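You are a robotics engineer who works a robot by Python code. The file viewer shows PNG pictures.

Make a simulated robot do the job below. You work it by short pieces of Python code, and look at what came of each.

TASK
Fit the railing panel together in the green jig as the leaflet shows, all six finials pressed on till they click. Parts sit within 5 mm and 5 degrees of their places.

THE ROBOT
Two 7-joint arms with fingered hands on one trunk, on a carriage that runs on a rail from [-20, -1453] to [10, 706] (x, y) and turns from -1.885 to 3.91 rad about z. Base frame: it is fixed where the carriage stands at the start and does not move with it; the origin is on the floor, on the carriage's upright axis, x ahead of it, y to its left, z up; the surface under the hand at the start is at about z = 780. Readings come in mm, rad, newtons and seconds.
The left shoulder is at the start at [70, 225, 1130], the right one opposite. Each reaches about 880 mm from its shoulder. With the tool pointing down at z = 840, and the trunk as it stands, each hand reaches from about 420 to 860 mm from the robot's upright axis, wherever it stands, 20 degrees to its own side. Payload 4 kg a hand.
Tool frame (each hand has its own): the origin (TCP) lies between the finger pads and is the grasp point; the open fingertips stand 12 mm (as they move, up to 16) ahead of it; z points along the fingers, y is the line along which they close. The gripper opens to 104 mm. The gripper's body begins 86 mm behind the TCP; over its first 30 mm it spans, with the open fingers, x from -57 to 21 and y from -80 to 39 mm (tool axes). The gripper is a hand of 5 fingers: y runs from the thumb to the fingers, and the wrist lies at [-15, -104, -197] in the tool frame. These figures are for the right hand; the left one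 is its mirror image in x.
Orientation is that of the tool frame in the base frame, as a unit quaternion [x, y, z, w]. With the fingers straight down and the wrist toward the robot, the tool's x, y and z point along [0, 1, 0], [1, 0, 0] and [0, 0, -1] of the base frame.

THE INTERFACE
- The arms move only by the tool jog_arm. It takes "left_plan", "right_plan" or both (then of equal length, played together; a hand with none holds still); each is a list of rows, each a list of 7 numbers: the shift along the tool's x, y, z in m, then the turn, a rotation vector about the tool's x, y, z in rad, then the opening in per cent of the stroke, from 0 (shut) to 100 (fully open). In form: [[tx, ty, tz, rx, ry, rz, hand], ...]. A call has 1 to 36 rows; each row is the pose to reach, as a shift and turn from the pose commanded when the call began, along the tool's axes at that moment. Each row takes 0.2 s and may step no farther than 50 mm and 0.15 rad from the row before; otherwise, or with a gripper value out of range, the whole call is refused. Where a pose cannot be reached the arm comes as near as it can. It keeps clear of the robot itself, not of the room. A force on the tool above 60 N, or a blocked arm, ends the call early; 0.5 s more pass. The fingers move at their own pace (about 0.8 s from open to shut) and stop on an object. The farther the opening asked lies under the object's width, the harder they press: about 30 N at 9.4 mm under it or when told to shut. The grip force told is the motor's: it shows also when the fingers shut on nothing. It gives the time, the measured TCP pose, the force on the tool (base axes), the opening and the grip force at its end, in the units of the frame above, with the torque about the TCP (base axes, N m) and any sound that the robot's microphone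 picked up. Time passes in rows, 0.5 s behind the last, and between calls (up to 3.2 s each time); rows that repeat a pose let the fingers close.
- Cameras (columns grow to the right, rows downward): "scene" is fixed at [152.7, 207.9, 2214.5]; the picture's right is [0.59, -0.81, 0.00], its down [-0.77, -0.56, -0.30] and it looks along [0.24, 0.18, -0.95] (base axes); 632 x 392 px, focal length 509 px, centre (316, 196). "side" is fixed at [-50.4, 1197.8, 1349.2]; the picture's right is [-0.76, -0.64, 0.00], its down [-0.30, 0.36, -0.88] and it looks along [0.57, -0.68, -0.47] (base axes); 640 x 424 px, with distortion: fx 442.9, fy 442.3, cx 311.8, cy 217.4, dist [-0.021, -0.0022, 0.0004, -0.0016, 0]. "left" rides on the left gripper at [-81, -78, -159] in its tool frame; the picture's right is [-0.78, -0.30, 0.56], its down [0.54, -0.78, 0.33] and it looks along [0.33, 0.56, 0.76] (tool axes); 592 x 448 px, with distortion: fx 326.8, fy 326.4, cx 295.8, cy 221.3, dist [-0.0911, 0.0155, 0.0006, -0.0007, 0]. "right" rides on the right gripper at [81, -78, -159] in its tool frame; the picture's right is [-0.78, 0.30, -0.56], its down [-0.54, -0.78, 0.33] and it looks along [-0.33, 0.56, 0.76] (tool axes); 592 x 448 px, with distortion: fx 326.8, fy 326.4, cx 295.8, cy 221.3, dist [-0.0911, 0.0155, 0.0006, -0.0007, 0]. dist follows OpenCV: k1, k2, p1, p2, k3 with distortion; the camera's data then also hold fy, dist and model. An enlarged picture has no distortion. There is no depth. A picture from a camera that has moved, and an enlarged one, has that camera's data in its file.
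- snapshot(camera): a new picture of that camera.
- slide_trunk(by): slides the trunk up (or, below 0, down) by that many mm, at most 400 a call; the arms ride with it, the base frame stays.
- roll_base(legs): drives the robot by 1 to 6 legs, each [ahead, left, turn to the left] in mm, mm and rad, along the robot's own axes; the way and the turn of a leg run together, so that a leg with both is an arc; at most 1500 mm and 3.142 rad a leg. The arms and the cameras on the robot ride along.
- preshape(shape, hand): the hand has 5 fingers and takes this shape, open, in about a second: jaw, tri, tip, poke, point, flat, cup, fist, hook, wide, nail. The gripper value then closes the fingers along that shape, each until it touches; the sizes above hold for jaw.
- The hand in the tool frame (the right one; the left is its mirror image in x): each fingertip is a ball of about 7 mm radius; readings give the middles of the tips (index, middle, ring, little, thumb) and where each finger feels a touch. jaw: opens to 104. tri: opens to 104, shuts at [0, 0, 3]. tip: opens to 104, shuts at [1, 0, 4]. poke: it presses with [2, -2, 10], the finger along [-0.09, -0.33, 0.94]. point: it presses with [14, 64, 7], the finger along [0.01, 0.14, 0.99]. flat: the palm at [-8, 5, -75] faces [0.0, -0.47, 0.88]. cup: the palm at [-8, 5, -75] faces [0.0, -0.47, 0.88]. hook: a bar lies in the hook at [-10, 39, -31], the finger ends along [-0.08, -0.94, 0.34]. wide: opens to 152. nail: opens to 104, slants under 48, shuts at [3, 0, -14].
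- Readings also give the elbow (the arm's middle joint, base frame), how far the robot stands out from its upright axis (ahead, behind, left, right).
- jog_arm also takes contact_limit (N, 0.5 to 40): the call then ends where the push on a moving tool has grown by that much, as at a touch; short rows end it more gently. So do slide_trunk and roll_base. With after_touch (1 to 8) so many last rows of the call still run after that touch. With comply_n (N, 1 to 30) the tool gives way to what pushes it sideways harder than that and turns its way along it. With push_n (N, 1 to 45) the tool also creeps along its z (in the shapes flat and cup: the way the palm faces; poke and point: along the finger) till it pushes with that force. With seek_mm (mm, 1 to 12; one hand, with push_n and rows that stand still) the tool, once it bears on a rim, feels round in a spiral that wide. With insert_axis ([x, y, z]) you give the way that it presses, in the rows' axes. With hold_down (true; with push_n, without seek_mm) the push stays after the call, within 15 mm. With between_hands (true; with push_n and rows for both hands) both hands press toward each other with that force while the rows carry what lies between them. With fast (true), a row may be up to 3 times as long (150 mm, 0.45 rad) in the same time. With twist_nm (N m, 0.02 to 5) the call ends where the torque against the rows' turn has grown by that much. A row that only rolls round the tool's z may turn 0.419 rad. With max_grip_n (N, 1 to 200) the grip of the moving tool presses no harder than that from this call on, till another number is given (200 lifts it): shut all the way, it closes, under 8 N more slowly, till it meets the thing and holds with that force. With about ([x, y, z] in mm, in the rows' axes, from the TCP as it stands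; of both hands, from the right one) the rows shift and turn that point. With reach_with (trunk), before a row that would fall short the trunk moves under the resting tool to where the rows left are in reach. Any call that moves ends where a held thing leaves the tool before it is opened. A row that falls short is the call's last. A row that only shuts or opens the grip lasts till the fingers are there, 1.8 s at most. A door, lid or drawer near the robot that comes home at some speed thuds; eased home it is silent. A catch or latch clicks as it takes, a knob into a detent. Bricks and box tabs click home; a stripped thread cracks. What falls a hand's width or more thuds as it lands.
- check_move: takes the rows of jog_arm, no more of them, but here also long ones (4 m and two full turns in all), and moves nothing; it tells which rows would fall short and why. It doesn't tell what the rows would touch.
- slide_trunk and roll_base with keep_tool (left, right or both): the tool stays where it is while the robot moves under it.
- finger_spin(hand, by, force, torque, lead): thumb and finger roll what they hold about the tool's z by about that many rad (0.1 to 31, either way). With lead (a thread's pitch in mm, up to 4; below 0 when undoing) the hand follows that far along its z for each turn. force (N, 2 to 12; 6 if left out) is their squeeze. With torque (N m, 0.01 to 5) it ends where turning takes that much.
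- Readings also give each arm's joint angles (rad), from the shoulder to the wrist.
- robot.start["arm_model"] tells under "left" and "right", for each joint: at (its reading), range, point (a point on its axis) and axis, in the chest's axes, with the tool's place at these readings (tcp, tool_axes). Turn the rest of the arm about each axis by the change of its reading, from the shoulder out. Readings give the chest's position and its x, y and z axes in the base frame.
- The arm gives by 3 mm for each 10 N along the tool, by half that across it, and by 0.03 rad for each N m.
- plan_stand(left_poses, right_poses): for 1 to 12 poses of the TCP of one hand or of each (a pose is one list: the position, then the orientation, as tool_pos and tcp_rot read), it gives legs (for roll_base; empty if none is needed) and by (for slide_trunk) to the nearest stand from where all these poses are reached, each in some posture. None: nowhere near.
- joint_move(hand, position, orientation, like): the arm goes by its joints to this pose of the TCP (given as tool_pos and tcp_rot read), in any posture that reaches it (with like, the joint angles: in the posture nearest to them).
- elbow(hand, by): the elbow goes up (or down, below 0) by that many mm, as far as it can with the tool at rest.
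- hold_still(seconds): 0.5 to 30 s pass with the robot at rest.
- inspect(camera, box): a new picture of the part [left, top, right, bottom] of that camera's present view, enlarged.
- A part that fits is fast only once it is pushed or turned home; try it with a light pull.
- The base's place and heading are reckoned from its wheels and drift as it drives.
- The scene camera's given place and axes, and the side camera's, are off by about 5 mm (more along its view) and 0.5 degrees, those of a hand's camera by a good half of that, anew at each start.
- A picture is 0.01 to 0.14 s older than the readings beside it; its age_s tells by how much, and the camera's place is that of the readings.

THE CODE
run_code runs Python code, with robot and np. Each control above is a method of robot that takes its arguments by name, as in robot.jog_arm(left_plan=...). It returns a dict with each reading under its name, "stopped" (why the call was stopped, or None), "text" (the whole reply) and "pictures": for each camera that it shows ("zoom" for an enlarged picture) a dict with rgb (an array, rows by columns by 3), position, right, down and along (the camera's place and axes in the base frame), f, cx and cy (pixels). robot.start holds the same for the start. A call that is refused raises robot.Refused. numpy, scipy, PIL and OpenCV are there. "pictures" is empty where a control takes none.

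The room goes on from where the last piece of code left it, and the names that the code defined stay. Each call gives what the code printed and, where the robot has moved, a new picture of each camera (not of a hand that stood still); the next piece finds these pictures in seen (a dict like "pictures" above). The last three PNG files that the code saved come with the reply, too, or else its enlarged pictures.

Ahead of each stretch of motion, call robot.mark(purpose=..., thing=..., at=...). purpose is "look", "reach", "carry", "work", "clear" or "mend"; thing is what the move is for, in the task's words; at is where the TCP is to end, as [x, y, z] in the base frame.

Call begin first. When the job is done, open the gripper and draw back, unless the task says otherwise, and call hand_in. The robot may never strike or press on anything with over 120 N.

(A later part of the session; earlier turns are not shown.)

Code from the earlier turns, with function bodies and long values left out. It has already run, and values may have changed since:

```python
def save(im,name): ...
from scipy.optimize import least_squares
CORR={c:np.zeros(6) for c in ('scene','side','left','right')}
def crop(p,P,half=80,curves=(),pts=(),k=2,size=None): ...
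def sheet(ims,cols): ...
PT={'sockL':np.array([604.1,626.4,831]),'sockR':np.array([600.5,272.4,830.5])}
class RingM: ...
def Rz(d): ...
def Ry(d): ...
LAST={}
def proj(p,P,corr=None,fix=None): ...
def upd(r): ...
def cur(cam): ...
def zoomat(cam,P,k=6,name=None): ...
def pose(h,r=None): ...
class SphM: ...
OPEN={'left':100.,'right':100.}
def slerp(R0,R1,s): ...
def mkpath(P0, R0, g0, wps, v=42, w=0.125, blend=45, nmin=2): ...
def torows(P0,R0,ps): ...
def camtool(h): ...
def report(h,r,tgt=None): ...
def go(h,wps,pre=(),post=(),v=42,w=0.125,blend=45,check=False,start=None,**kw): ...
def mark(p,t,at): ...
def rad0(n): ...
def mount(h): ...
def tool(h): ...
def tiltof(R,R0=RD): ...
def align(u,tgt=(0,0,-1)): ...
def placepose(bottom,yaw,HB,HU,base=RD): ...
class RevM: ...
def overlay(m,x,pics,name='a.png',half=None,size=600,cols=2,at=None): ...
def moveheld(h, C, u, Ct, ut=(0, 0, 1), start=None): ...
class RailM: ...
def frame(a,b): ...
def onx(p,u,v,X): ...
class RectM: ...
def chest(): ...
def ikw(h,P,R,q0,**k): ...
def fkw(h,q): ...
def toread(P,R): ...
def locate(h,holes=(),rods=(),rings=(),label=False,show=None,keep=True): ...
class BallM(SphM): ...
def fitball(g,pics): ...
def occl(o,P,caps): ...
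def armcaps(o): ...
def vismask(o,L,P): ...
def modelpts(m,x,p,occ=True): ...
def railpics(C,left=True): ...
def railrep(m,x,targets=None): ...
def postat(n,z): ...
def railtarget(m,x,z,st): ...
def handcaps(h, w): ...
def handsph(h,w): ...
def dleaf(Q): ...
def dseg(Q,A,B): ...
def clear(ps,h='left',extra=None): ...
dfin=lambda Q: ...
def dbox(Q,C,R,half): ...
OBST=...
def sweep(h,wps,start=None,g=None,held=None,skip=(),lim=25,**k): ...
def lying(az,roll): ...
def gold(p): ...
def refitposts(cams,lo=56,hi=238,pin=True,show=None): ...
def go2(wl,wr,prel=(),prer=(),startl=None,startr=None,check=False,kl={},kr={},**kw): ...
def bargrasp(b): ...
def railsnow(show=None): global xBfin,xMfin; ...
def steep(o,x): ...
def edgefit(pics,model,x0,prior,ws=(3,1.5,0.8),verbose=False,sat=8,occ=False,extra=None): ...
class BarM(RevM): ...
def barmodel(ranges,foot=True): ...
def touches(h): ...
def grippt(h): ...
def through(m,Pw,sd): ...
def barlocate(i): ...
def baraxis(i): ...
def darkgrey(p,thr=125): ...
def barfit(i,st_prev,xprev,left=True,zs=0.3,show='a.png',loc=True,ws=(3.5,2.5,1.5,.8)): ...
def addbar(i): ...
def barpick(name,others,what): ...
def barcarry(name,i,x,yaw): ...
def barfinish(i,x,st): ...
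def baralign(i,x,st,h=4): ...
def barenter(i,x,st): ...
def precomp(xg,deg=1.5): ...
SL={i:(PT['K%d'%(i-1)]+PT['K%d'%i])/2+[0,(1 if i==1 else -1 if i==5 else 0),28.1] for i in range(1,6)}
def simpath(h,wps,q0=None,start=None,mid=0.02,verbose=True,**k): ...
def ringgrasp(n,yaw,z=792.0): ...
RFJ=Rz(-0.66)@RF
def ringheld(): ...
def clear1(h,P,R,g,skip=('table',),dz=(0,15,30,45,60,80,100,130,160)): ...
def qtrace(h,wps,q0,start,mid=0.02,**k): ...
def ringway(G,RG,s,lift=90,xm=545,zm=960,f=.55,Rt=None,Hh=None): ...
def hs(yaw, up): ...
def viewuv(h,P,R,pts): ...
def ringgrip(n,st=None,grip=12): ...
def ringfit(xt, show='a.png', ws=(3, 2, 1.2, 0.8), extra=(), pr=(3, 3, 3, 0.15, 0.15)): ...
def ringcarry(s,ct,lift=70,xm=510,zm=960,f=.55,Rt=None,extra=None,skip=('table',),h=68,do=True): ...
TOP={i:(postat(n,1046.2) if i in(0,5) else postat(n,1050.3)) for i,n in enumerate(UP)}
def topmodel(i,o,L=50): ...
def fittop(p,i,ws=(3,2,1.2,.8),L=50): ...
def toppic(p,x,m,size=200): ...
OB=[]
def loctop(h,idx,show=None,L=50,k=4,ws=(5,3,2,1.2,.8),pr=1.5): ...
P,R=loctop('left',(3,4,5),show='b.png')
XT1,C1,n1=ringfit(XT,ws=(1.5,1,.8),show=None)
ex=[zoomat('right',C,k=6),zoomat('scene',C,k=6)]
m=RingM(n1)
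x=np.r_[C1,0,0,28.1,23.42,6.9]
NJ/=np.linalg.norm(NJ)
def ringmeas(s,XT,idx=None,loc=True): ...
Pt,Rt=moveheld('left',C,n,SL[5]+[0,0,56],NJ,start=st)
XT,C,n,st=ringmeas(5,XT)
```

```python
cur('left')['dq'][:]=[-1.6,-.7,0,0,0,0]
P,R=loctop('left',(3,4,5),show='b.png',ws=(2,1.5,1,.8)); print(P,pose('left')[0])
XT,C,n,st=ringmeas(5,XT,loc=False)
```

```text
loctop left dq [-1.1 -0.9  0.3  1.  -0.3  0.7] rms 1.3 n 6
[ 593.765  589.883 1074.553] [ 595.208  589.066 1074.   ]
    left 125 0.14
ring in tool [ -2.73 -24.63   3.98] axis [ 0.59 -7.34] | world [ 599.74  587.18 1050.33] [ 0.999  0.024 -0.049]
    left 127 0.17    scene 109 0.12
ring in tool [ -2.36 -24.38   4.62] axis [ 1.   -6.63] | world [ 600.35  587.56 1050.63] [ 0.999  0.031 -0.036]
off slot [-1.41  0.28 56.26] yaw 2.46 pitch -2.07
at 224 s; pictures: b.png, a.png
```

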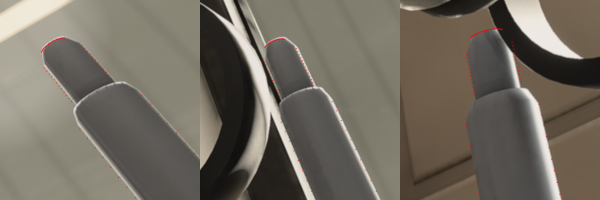

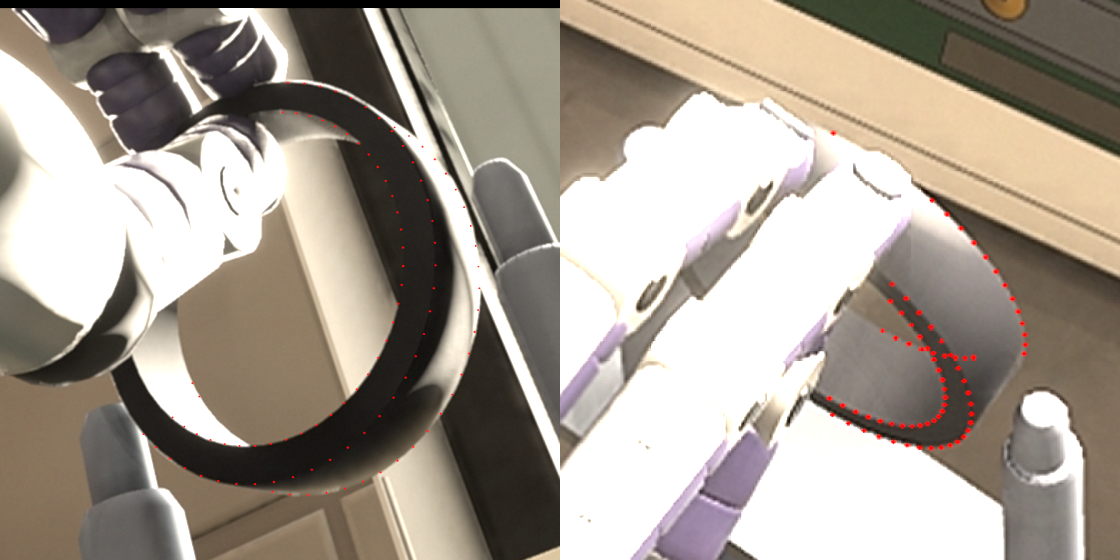

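```python
P,R=st; d=np.r_[(SL[5]-C)[:2]+[0.2,0.1],0]; dz=C[2]-SL[5][2]
r=go('left',[(P+d-[0,0,5],R,0,4),(P+d-[0,0,dz-6],R,0,5),(P+d-[0,0,dz-1.0],R,0,2.5)],start=st,blend=2,contact_limit=2.5)
cur('left')['dq'][:]=[-1.2,-.8,0,0,0,0]
loctop('left',(2,3,4),show='b.png',ws=(2.5,1.5,1,.8)); XT,C,n,st=ringmeas(5,XT,loc=False)
```

```text
left t=227.1 P=[ 598.6  589.9 1017.8] tilt=[  0.47 -94.58   0.65] F=[ 0.1  0.1 -1.6] Tq=[ 0.01 -0.01  0.  ] w=6.0 grip=11.8 err=[ 3.2  0.2 -1.5] [-0. -0. -2.]
   q [ 1.141  0.792 -1.948  1.799 -1.297 -1.71   2.199] elbow [ 299.9  845.2 1074.8] chest z 1188.7 stopped: None
   > left_touch: [[-6.8, 3.8, 2.2], [6.5, 3.9, 2.8], -, -, [-0.5, 0.2, 3.1]]
   > left joints allow a turn about the tool's z of: [4.538, -2.793]
  loctop left dq [-0.9 -1.3  1.   1.  -2.1  0.5] rms 1.46 n 6
    left 122 0.13
ring in tool [ -2.13 -24.65   3.79] axis [ 0.3  -7.22] | world [603.51 587.38 995.99] [ 0.999  0.021 -0.048]
    left 123 0.15    scene 109 0.13
ring in tool [ -2.2 -24.6   3.4] axis [ 0.21 -6.69] | world [603.11 587.31 996.01] [ 0.999  0.02  -0.038]
off slot [1.35 0.03 1.64] yaw 1.79 pitch -2.2
at 227 s; pictures: scene, left, side, b.png, a.png
```

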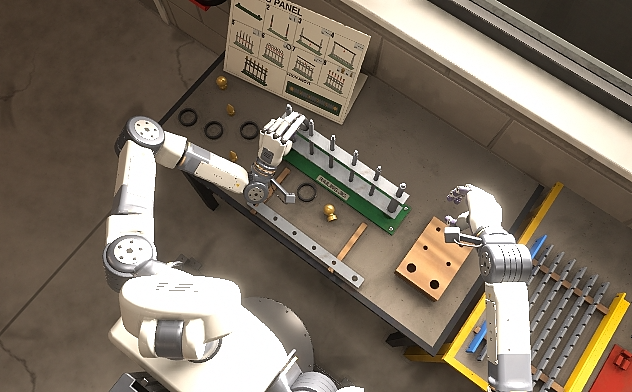

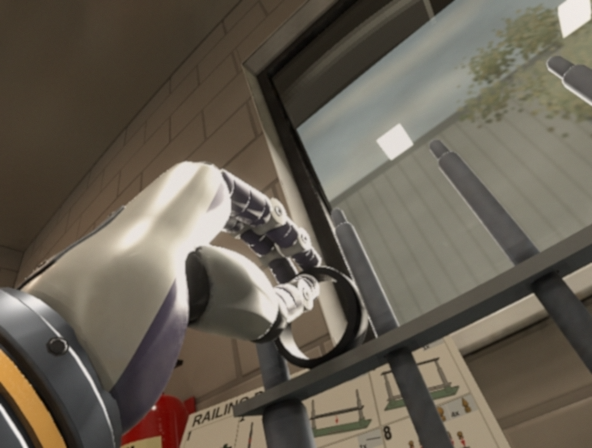

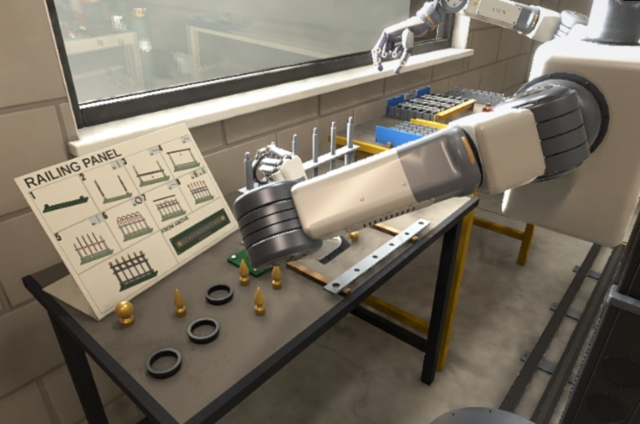

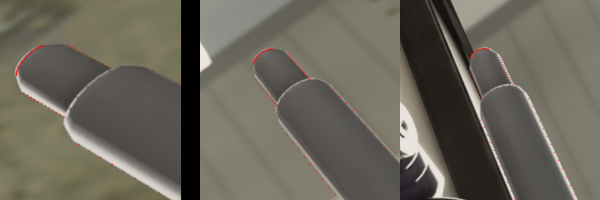

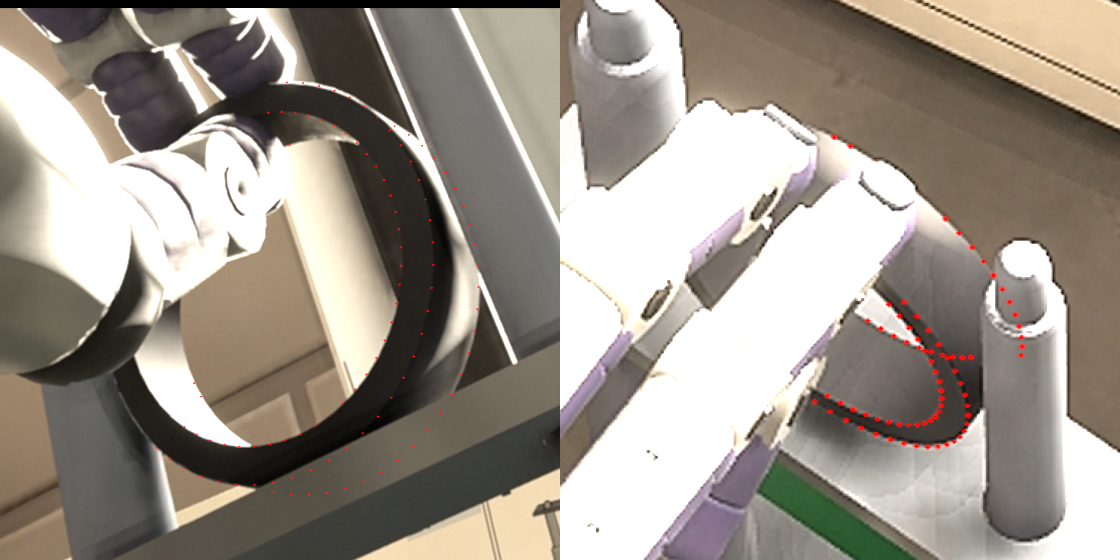

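```python
P,R=st; D=Rz(-1.7); Pt=C+D@(P-C)+[-0.3,0,-2.2]
r=go('left',[(Pt,D@R,0,1.0)],w=0.012,start=st,contact_limit=2.5)
mark('clear','first ring',Pt+[-70,0,0])
r=go('left',[],pre=[8,16,16]); print(LAST['left_fingertips'])
cur('left')['dq'][:]=[-1.0,-1,0.5,0,0,0]
loctop('left',(2,3,4),ws=(2.5,1.5,1,.8)); XT2,C,n,st=ringmeas(5,(XT[0],np.array([0,-.08,1])),loc=False)
```

```text
left t=228.9 P=[ 598.   589.8 1018. ] tilt=[ -0.71 -94.47  -0.53] F=[-0.3  0.4  1. ] Tq=[ 0.    0.   -0.03] w=5.3 grip=12.4 err=[ 0.5  0.1 -0.1] [ 1.  1. -0.]
   q [ 1.143  0.803 -1.955  1.796 -1.312 -1.695  2.232] elbow [ 300.1  850.  1077.8] chest z 1188.7 stopped: stopped in row 5 (left hand): the force on the tool changed by as much as was asked; the commanded pose now lies on the row's line, as far along as the tool got
   > left_touch: [[-6.6, 4.0, 3.9], [7.3, 3.8, 3.0], -, -, [-0.8, -0.2, 1.9]]
   > left joints allow a turn about the tool's z of: [4.538, -2.967]
   > stopped in row 5 (left hand): the force on the tool changed by as much as was asked; the commanded pose now lies on the row's line, as far along as the tool got
left t=230.7 P=[ 598.1  590.  1017.8] tilt=[ -0.8  -94.58  -0.62] F=[-0.5  0.5 -0.5] Tq=[ 0.   -0.03  0.  ] w=17.3 grip=0.0 err=[ 0.1  0.2 -0.2] [ 0. -2. -2.]
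   q [ 1.143  0.803 -1.955  1.796 -1.311 -1.695  2.232] elbow [ 300.1  850.  1077.8] chest z 1188.7 stopped: None
   > left_mean force: [-0.25, -0.19, 0.26]
   > left joints allow a turn about the tool's z of: [4.538, -2.967]
[[-8.9, 15.1, 3.8], [7.7, 14.8, 3.1], [24.7, -5.9, -57.3], [35.5, -7.7, -63.1], [0.1, -16.7, 2.8]]
  loctop left dq [ 0.2 -0.6  1.7  0.7 -1.6  1.4] rms 1.28 n 6
    left 131 0.1
ring in tool [ -3.51 -24.54   2.78] axis [ 0.6 -4.5] | world [602.05 586.38 994.72] [ 1.    -0.002  0.001]
    left 127 0.11    scene 106 0.18
ring in tool [ -3.45 -24.52   2.74] axis [ 0.86 -4.58] | world [602.01 586.44 994.74] [ 1.     0.002 -0.   ]
off slot [ 0.25 -0.84  0.37] yaw 0.8 pitch -0.01
at 231 s; pictures: scene, left, side, a.png
```

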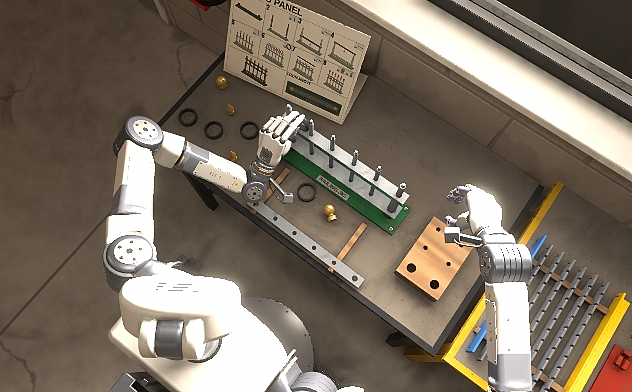

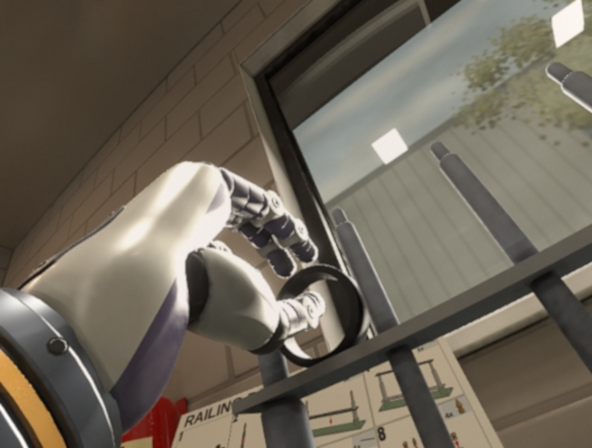

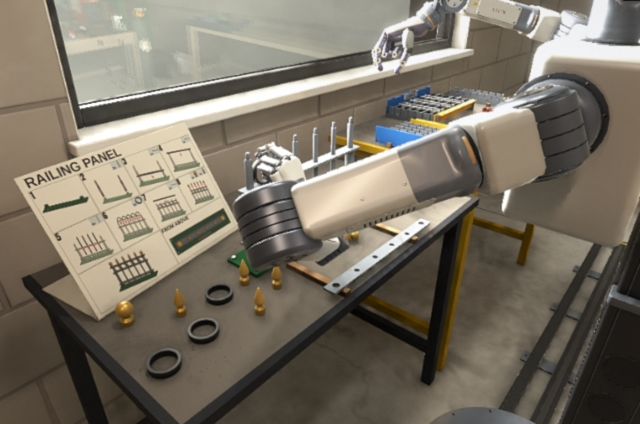

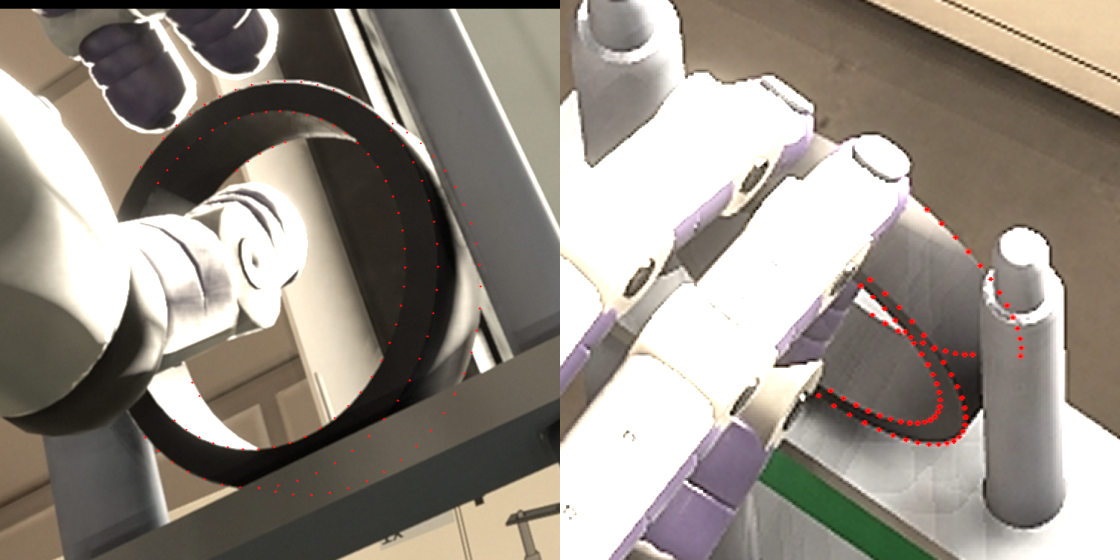

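```python
def addring(s): OBST['ring%d'%s]=(lambda C:lambda Q:np.hypot(np.maximum(np.abs(Q[:,0]-C[0])-7,0),np.maximum(np.abs(np.hypot(Q[:,1]-C[1],Q[:,2]-C[2])-25.8)-2.3,0)))(SL[s].copy())
addring(5); del PT['r4']
def ringreach(n,yaw,what,others,mid=None,op=17,hv=30,do=True,top=115):
    P0,R0=tool('left'); G,RG=ringgrasp(n,yaw); A=P0+[-60,0,0]; B=G+[0,0,top]
    M=np.r_[520,(A[1]+B[1])/2,975] if mid is None else np.array(mid,float)
    wp=[(P0+[-20,0,0],R0,16,14),(A,R0,op,30),(M,slerp(R0,RG,.5),op,42),(B,RG,op,38),(G+[0,0,hv],RG,op,16)]
    sweep('left',wp,start=(P0,R0),lim=40,blend=40); t=qtrace('left',wp,LAST['left_joint angles'],(P0,R0),blend=40); print('min margin',t[:,7].min().round(2),'max step',np.abs(np.diff(t[:,:7],axis=0)).max().round(2),t[-1,:7].round(2))
    c=go('left',wp,start=(P0,R0),blend=40,check=True)
    if 'every row' not in c['text'] or not do: return None
    mark('reach',what,G); go('left',wp,start=(P0,R0),blend=40)
    P,R=locate('left',[],[],rings=[n]+others,show='a.png'); print(P,tiltof(R),'ring in tool',R.T@(PT[n]-P)); return P,R
st=ringreach('r1',25,'second ring',['r2','r3'],mid=[520,760,985])
```

```text
23 rows; clearances: {'postL': (10.5, 0, [9, 15, 4, 8]), 'railM': (14.4, 0, [0, -30, -23, 10]), 'pick4': (15.3, 0, [-9, 15, 4, 8]), 'ring5': (5.1, 0, [-9, 15, 4, 8]), 'table': (30.2, 22, [-9, 16, 4, 8])}
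min margin 0.19 max step 0.28 [ 0.45  1.43 -0.83  1.62  0.88 -0.71  0.92]
23 rows: every row is in reach
left fingertips at the last pose, as now bent (base frame): [[526.0, 952.0, 817.0], [519.0, 967.0, 818.0], [493.0, 973.0, 878.0], [487.0, 982.0, 884.0], [495.0, 947.0, 818.0]]
left t=235.7 P=[508.1 952.8 821.4] tilt=[ 0.08  0.08 25.34] F=[-1.8 -0.2  0.8] Tq=[ 0.01 -0.02  0.02] w=18.6 grip=0.0 err=[-2.2 -0.9 -0.6] [1. 2. 6.]
   q [ 1.11   1.466 -1.585  1.625  0.876 -0.648  1.031] elbow [ 124.5  955.9 1166.1] chest z 1188.6 stopped: None
   > left joints allow a turn about the tool's z of: [0.175, -2.793]
  locate left dq [-1.3  0.8 -0.5 -1.1 -0.9  0.1] rms 0.41 n 2
[508.306 953.376 821.258] [-0.07  0.23 25.39] ring in tool [ -0.346 -23.76   33.968]
at 236 s; pictures: scene, left, side, a.png
```

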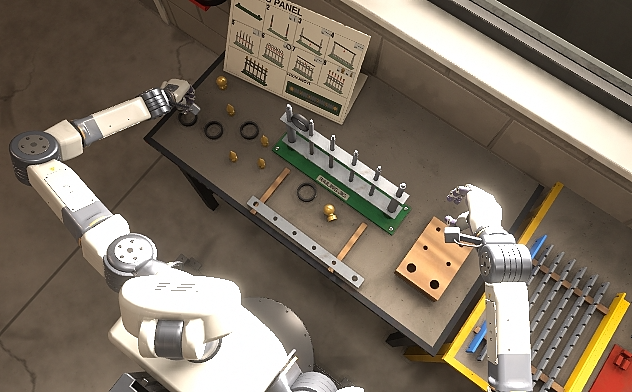

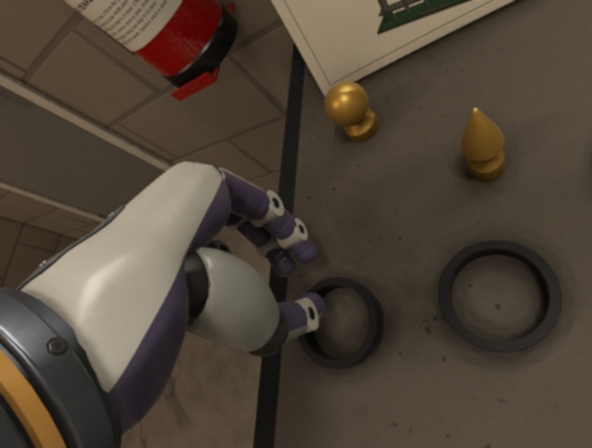

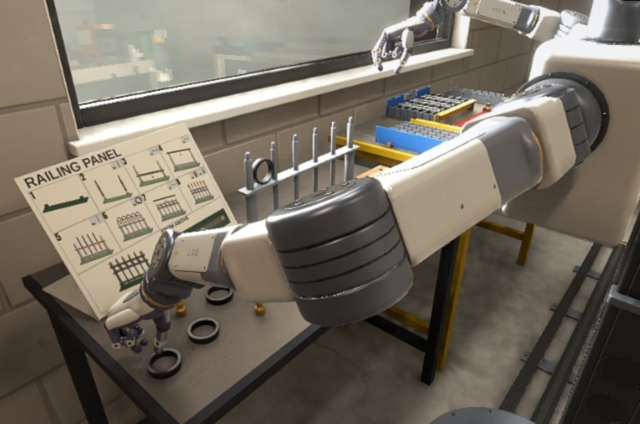

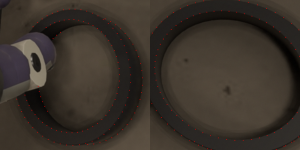

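```python
def ringgrip(n,st,grip=12):
    P,R=st; G=PT[n]-R@np.array([0,-23.6,5.9])
    r=go('left',[(np.r_[G[:2],G[2]+12],R,None,9),(G,R,None,5)],start=(P,R),blend=5,contact_limit=4)
    if r['stopped'] is not None: print('touched'); return None
    P,R=tool('left'); b=R.T@(PT[n]-P); print('ring in tool',b); dz=min(2.4,P[2]-791.0)
    r=upd(robot.jog_arm(left_plan=torows(P,R,[(P-[0,0,dz*.5],R,6),(P-[0,0,dz],R,0),(P-[0,0,dz],R,0),(P-[0,0,dz],R,0)]),max_grip_n=grip)); OPEN['left']=0; report('left',r,(P-[0,0,dz],R,0)); print(LAST['left_fingertips'])
    XT,C,nn=ringfit((np.r_[b[0],-24,b[2]-dz],np.array([0,0,1.])),pr=(3,3,.7,.05,.05)); return XT
XT=ringgrip('r1',st)
```

```text
left t=237.7 P=[507.8 952.4 793.9] tilt=[ 0.08  0.08 25.44] F=[-0.4  0.2  0.3] Tq=[-0.01  0.02 -0.01] w=18.6 grip=0.1 err=[-0.4 -0.5  0.7] [ 3. -2.  1.]
   q [ 1.059  1.428 -1.6    1.581  0.812 -0.595  1.101] elbow [ 136.6  951.5 1157. ] chest z 1188.6 stopped: None
   > left joints allow a turn about the tool's z of: [0.175, -2.793]
ring in tool [  0.485 -23.554   6.354]
left t=238.9 P=[508.5 953.6 792.1] tilt=[ 0.    0.   25.44] F=[0.2 1.  2.2] Tq=[ 0.01 -0.06  0.02] w=0.2 grip=12.7 err=[0.1 1.1 0.8] [ 1. -2. -1.]
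   q [ 1.056  1.424 -1.6    1.573  0.812 -0.586  1.101] elbow [ 135.2  952.8 1153.7] chest z 1188.6 stopped: None
   > left_mean force: [0.72, 0.73, 3.95]
   > left_touch: [[-6.8, 2.4, 7.4], [7.6, 0.6, 3.3], -, -, [0.4, -3.3, 2.7]]
   > left joints allow a turn about the tool's z of: [0.175, -2.618]
[[-8.7, 4.4, 4.3], [8.9, 6.6, 4.5], [25.3, -5.8, -58.0], [35.8, -8.3, -64.1], [-0.3, -9.3, 3.5]]
    left 88 0.29
ring in tool [  0.39 -22.46   4.07] axis [0.95 1.67] | world [487.85 944.49 787.74] [ 0.021  0.027 -0.999]
at 239 s; pictures: scene, left, side, a.png
```

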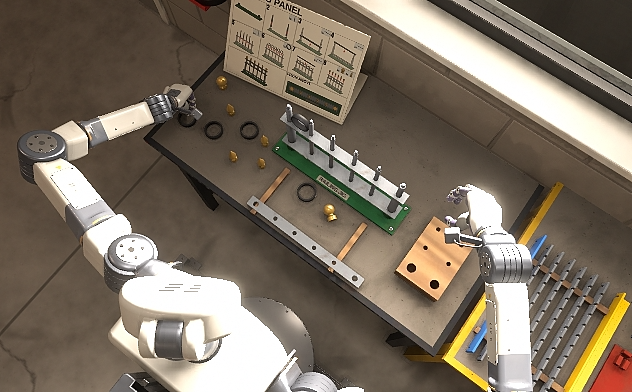

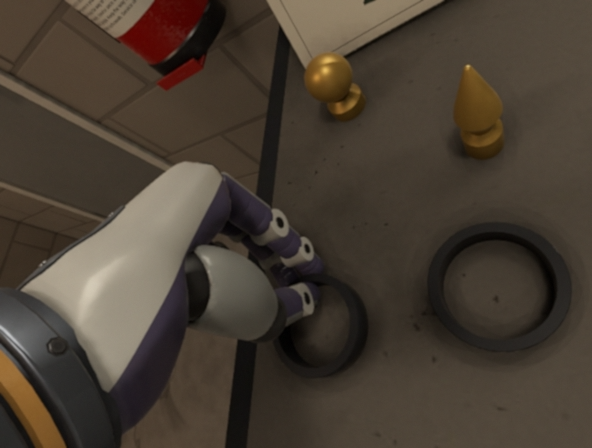

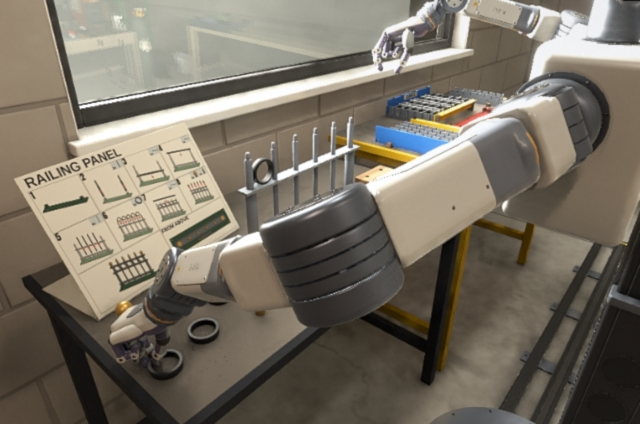

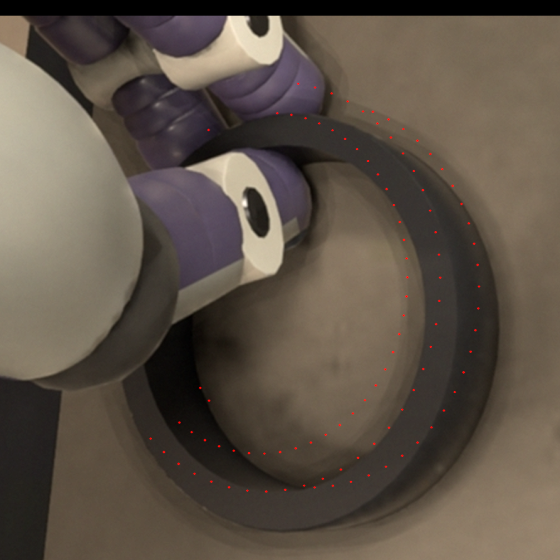

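```python
def ringguess():
    t=np.array(LAST['left_fingertips']); return np.array([t[4][0]*0.5,t[4][1]+6-23.4,4.5])
XT,C,n=ringfit((ringguess(),np.array([0,0,1.])),pr=(3,3,.7,.05,.05),ws=(2,1.2,.8),show='b.png')
mark('carry','second ring',SL[4]+[-4,0,26]); del PT['r1']
RT1=Ry(-2)@RFJ; print(RT1[:,2])
r=ringcarry(4,np.r_[XT[0][:2],4.5],lift=85,xm=520,zm=965,h=72,Rt=RT1)
```

```text
left 138 0.07
ring in tool [ -0.08 -27.95   4.87] axis [-0.33 -0.52] | world [483.1  941.69 786.93] [-0.004 -0.009 -1.   ]
[ 0.999 -0.012  0.035]
27 rows; clearances: {'pick4': (8.6, 25, [21, -40, 10, 2]), 'pick3': (8.9, 26, [-21, -40, 0, 2])}
min margin 0.2 max step 0.25
27 rows: every row is in reach
left fingertips at the last pose, as now bent (base frame): [[598.0, 507.0, 1096.0], [598.0, 525.0, 1098.0], [537.0, 542.0, 1083.0], [531.0, 553.0, 1082.0], [598.0, 516.0, 1083.0]]
left t=244.8 P=[ 595.   514.7 1092.1] tilt=[ -0.89 -91.89  -0.8 ] F=[ 0.1 -0.2 -1.8] Tq=[ 0.02  0.03 -0.03] w=0.2 grip=12.3 err=[-0.2 -2.7 -2. ] [-1.  2. -7.]
   q [ 1.087  0.735 -1.672  1.983 -1.23  -1.518  1.915] elbow [ 308.3  829.2 1063.4] chest z 1188.7 stopped: None
   > left_touch: [[-8.1, 0.5, 4.4], [9.7, 1.3, 3.3], -, -, [-0.7, -2.8, 3.7]]
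   > left joints allow a turn about the tool's z of: [4.887, -2.618]
[[-10.0, 3.8, 3.8], [10.8, 5.7, 3.1], [25.3, -5.1, -64.6], [37.2, -5.0, -70.9], [0.0, -8.2, 2.7]]
at 245 s; pictures: scene, left, side, b.png
```

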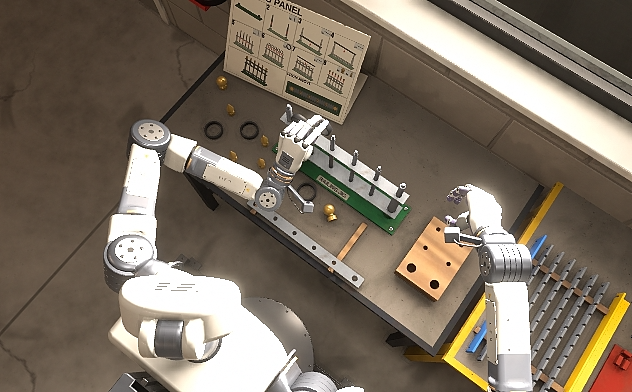

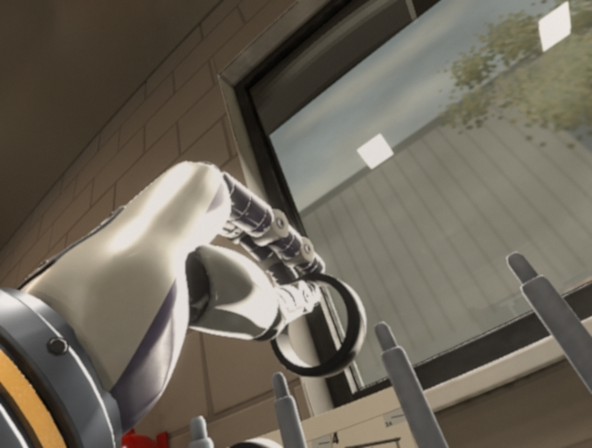

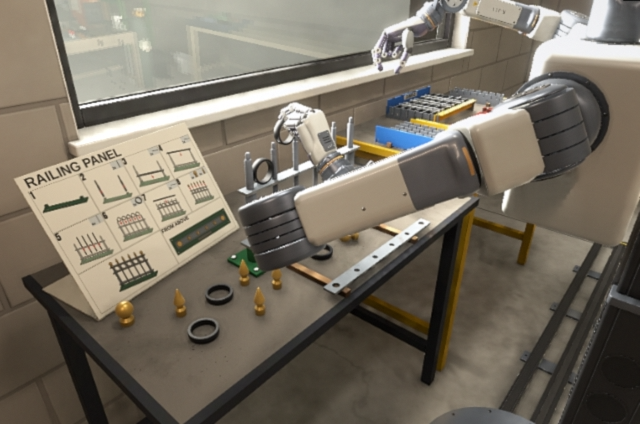

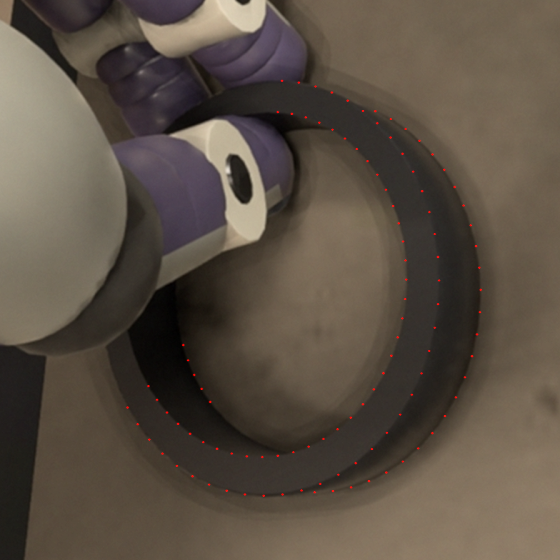

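```python
def ringmeas(s,XT,idx=None,dq0=(-1.2,-.7,.3,0,0,0),side=False,ws=(3,2,1.2,.8)):
    cur('left')['dq'][:]=dq0
    P,R=loctop('left',idx,show='b.png',ws=(2.5,1.5,1,.8))
    XT,C,n=ringfit(XT,show=None,ws=ws)
    ex=[zoomat('scene',C,k=6)]+([zoomat('right',C,k=5)] if s<5 else [])+([zoomat('side',C,k=6)] if side else [])
    XT,C,n=ringfit(XT,ws=(1.5,1,.8),extra=ex)
    print('off slot',(C-SL[s]).round(2),'yaw',np.degrees(n[1]-NJ[1]).round(2),'pitch',np.degrees(n[2]).round(2)); return XT,C,n,(P,R)
locate('right',[],[],rings=['r5'],label=True)
XT,C,n,st=ringmeas(4,(np.array([0,-27,5.]),np.array([0,0,1.])),idx=(2,3,4),side=True)
```

```text
locate right dq [-0.1  0.1 -0.4 -0.2 -0.9  0.6] rms 0.2 n 5
  loctop left dq [-0.6 -0.5  0.5  0.  -0.9 -0.1] rms 1.19 n 6
    left 136 0.15
ring in tool [  0.45 -27.4    3.65] axis [ 1.31 -3.73] | world [ 598.75  516.62 1065.91] [ 1.     0.005 -0.03 ]
    left 128 0.13    scene 97 0.15    right 129 0.16    side 128 0.11
ring in tool [  0.48 -27.4    3.67] axis [ 1.4  -3.49] | world [ 598.76  516.65 1065.91] [ 1.     0.007 -0.026]
off slot [-1.96 -0.58 71.59] yaw 1.05 pitch -1.49
at 245 s; pictures: b.png
```

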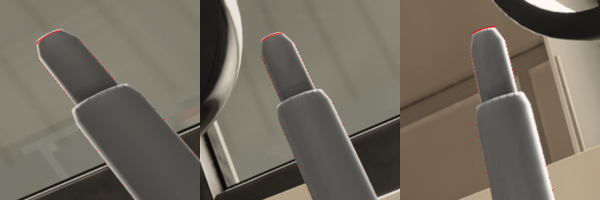

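```python
def ringdown(s,C,st,drift=(1.0,0),end=1.5):
    P,R=st; d=np.r_[(SL[s]-C)[:2]-drift,0]; dz=C[2]-SL[s][2]
    return go('left',[(P+d-[0,0,9],R,0,6),(P+d-[0,0,dz-8],R,0,5),(P+d-[0,0,dz-end],R,0,3)],start=st,blend=3,contact_limit=2.5)
r=ringdown(4,C,st)
XT,C,n,st=ringmeas(4,XT,idx=(1,2,3),dq0=(-.3,-.8,1.2,0,0,0),ws=(2,1.2,.8))
```

```text
left t=248.7 P=[ 594.5  516.8 1021.1] tilt=[ -0.89 -91.95  -0.89] F=[-0.2  0.3 -0.6] Tq=[ 0.01  0.02 -0.01] w=0.2 grip=12.1 err=[-0.6 -0.1 -2. ] [ 1.  1. -2.]
   q [ 0.983  0.679 -1.724  1.819 -1.339 -1.578  2.033] elbow [ 304.2  815.7 1034.1] chest z 1190.1 stopped: None
   > left_touch: [[-7.9, -0.2, 3.9], [7.9, 0.9, 4.3], -, -, [-1.1, -3.0, 2.8]]
   > left joints allow a turn about the tool's z of: [4.712, -2.443]
  loctop left dq [-0.3 -0.8  0.4  1.1 -0.6  0.6] rms 0.34 n 6
    left 128 0.14
ring in tool [  0.89 -27.33   3.31] axis [ 0.24 -5.01] | world [599.1  517.94 995.59] [ 0.999 -0.013 -0.053]
    left 129 0.14    scene 83 0.33    right 104 0.36
ring in tool [  0.9  -27.38   3.32] axis [ 0.83 -5.21] | world [599.11 517.95 995.53] [ 0.998 -0.003 -0.057]
off slot [-1.62  0.71  1.22] yaw 0.51 pitch -3.24
at 249 s; pictures: scene, left, side, b.png, a.png
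```

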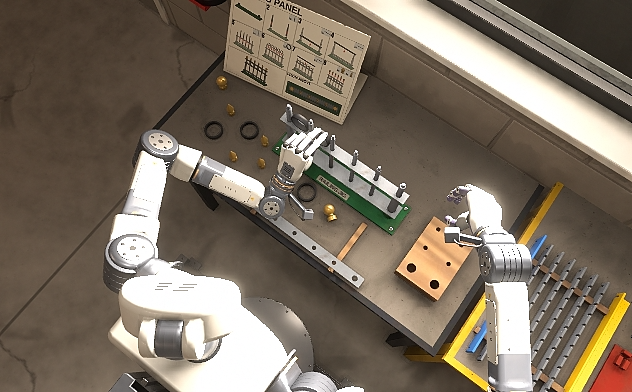

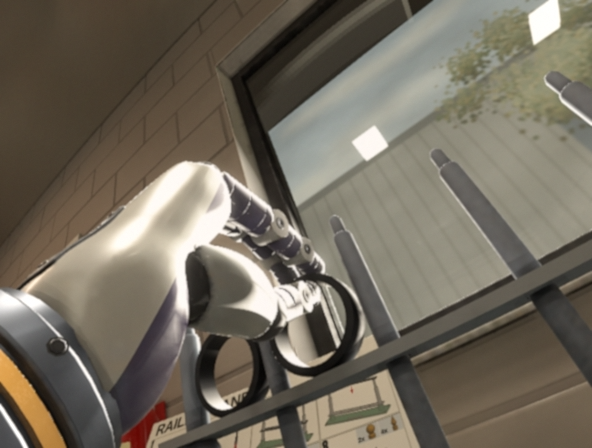

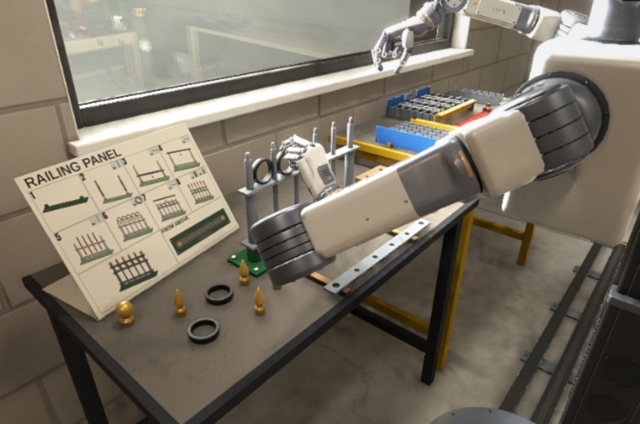

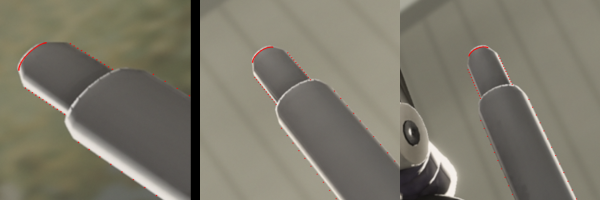

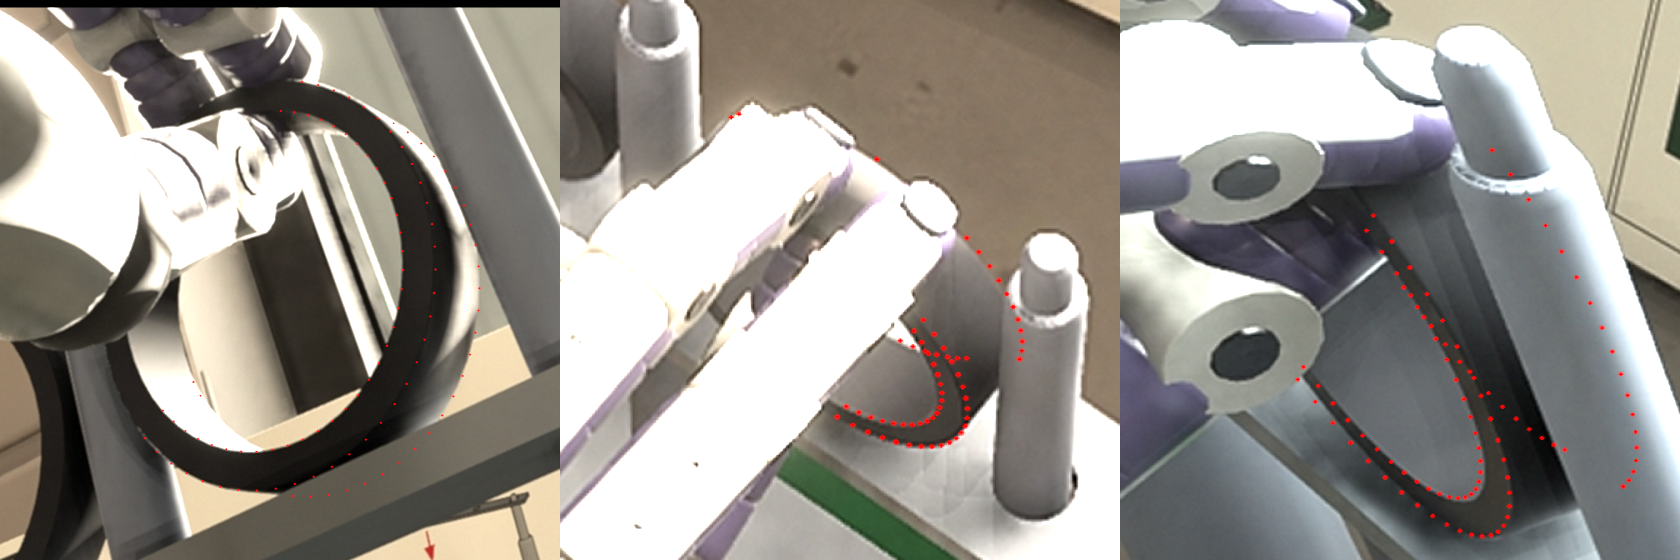

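```python
def ringset(s,C,n,st,what,idx):
    P,R=st; foot=C[0]+28*n[2]; yaw=np.degrees(n[1]-NJ[1]); D=Rz(-yaw if abs(yaw)>1.5 else 0); h=C[2]-SL[s][2]-7*abs(n[2])
    Pt=C+D@(P-C)+[SL[s][0]-foot,0.5*(SL[s][1]-C[1]),0]; print('shift',Pt-P,'h',h)
    r=go('left',[(Pt-[0,0,max(0,h-0.7)],D@R,0,1.8),(Pt-[0,0,h+0.8],D@R,0,1.0)],w=0.015,start=st,blend=0.3,contact_limit=2.5)
    mark('clear',what,Pt+[-60,0,0]); go('left',[],pre=[10,16])
    return ringmeas(s,(XT[0],R.T@NJ),idx=idx,dq0=(-.3,-.8,.8,0,0,0),ws=(2.5,2,1.2,.8))
XT2,C,n,st=ringset(4,C,n,st,'second ring',(1,2,3))
```

```text
shift [ 3.201 -0.357  0.   ] h 0.8217810285366891
left t=250.1 P=[ 599.1  514.8 1020.6] tilt=[ -0.8  -91.95  -0.8 ] F=[-0.7  0.6  1.3] Tq=[0.01 0.01 0.03] w=0.2 grip=11.8 err=[ 1.1 -2.  -0.6] [ 0.  1. -0.]
   q [ 0.983  0.672 -1.721  1.805 -1.337 -1.573  2.04 ] elbow [ 304.   812.  1033.5] chest z 1190.1 stopped: None
   > left_touch: [[-8.7, 0.2, 4.2], [7.7, 2.1, 2.7], -, -, [-1.2, -2.6, 2.7]]
   > left joints allow a turn about the tool's z of: [4.712, -2.443]
left t=251.6 P=[ 598.8  515.6 1021. ] tilt=[ -0.8  -91.77  -0.89] F=[-0.3 -0.5  0. ] Tq=[0.02 0.01 0.02] w=17.7 grip=0.1 err=[-0.3  0.8  0.4] [ 1.  3. -1.]
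   q [ 0.983  0.672 -1.723  1.805 -1.337 -1.573  2.04 ] elbow [ 304.   812.  1033.5] chest z 1190.1 stopped: None
   > left_mean force: [-0.07, -0.01, 0.66]
   > left joints allow a turn about the tool's z of: [4.712, -2.443]
  loctop left dq [-0.5 -0.4 -0.2 -0.4 -2.7  0.6] rms 1.44 n 6
    left 115 0.11
ring in tool [ -0.98 -26.75   0.04] axis [ 5.01 -1.97] | world [597.49 516.05 993.77] [ 0.997  0.073 -0.   ]
    left 117 0.22    scene 80 0.29    right 89 0.5
ring in tool [ -0.68 -26.66   0.51] axis [ 7.3  -1.39] | world [597.96 516.35 993.87] [0.994 0.113 0.01 ]
off slot [-2.76 -0.89 -0.44] yaw 7.13 pitch 0.56
at 252 s; pictures: scene, left, side, b.png, a.png
```

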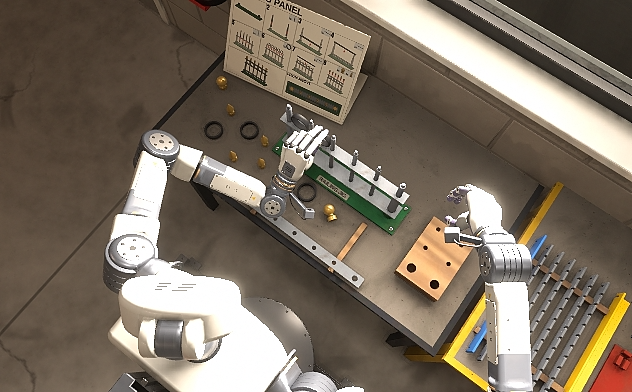

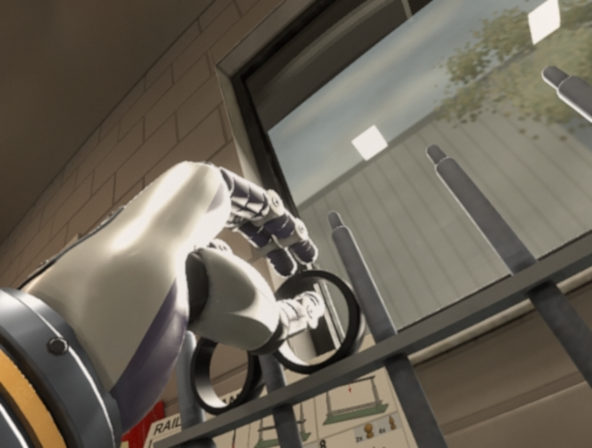

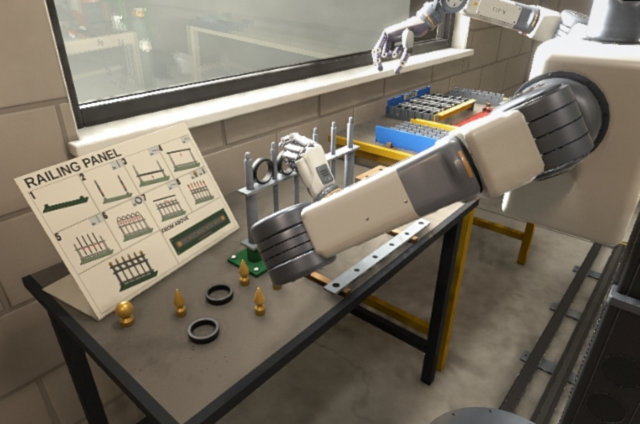

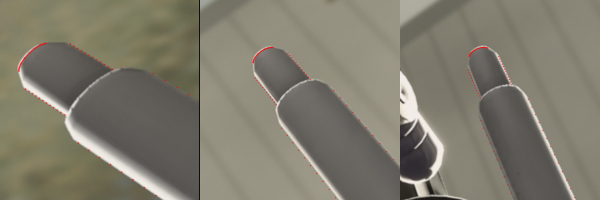

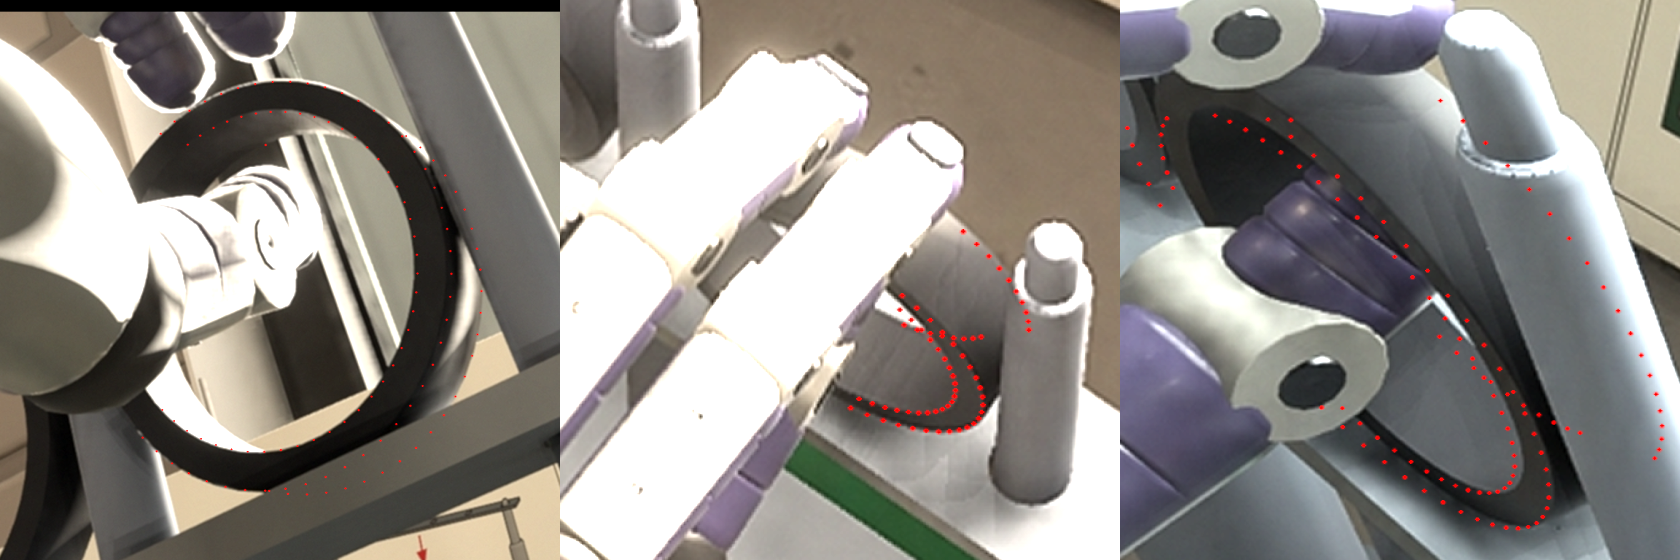

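```python
locate('right',[],[],rings=['r5'],label=True)
def standfit(s,pics,x0=(0,0,0),ws=(2,1.2,.8),show='a.png',mask=None):
    m=RingM(NJ); 
    class Mk:
        def __call__(_,x,o):
            xx=np.r_[SL[s]+[x[0],x[1],x[3]],0,0,28.1,23.42,6.9]; mm=RingM(Rz(x[2])@NJ); P,N,U=mm(xx,o); _._t=mm._t
            if not hasattr(_,'c'): _.c={}
            key=tuple(o.round())
            if key not in _.c:
                t=np.linspace(0.002,0.25,120)[None,:,None]; Q=(P[:,None]+(o-P)[:,None]*t*300/np.linalg.norm(o-SL[s])/.25*.5).reshape(-1,3); vis=np.ones(len(P),bool)
                for n_,f in OBST.items():
                    if n_.startswith(('pick','post','railM','railT')) or (n_.startswith('ring') and n_!='ring%d'%s): vis&=~(f(Q).reshape(len(P),-1)[:,8:]<0.6).any(1)
                for h in('left','right'):
                    Ph,Rh=pose(h)
                    if np.linalg.norm(Ph-SL[s])<250:
                        H=handsph(h,LAST[h+'_grip_width']); H=H[H[:,3]<20]; Cc=Ph+H[:,:3]@Rh.T; v=(o-P); v/=np.linalg.norm(v,axis=1)[:,None]; w=Cc[None]-P[:,None]; a=np.einsum('ijk,ik->ij',w,v)
                        vis&=~((a>0)&(np.linalg.norm(w-a[...,None]*v[:,None],axis=2)<H[:,3]+2)).any(1)
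                _.c[key]=vis
            return P,N,U&_.c[key]
    mk=Mk(); x=edgefit(pics,mk,np.r_[x0,0],[3,1.5,6,.3],ws=ws,sat=3,verbose=True); print('ring',s,'dx,dy,yaw,dz',x.round(2))
    if show: save(sheet([np.clip(crop(p,SL[s],int(42*p['f']/np.linalg.norm(SL[s]-p['position'])),[modelpts(mk,x,p,False)],size=520).astype(float)*1.5,0,255).astype(np.uint8) for p in pics],min(3,len(pics))),show)
    return x
pp=[zoomat('left',SL[4],k=3.2),zoomat('scene',SL[4],k=6),zoomat('right',SL[4],k=5)]
for p in pp: standfit(4,[p],(-2,-.5,3),show=None)
x=standfit(4,pp,(-2,-.5,3))
```

```text
locate right dq [-0.1  0.1 -0.4 -0.3 -0.9  0.4] rms 0.22 n 5
    left 0 None
ring 4 dx,dy,yaw,dz [-2.  -0.5  3.   0. ]
    scene 52 0.11
ring 4 dx,dy,yaw,dz [-1.86 -1.58  4.61 -0.01]
    right 97 0.08
ring 4 dx,dy,yaw,dz [-1.89 -1.48  4.74 -0.08]
    left 0 None    scene 52 0.11    right 97 0.08
ring 4 dx,dy,yaw,dz [-1.91 -1.56  4.75 -0.02]
at 252 s; pictures: a.png
```

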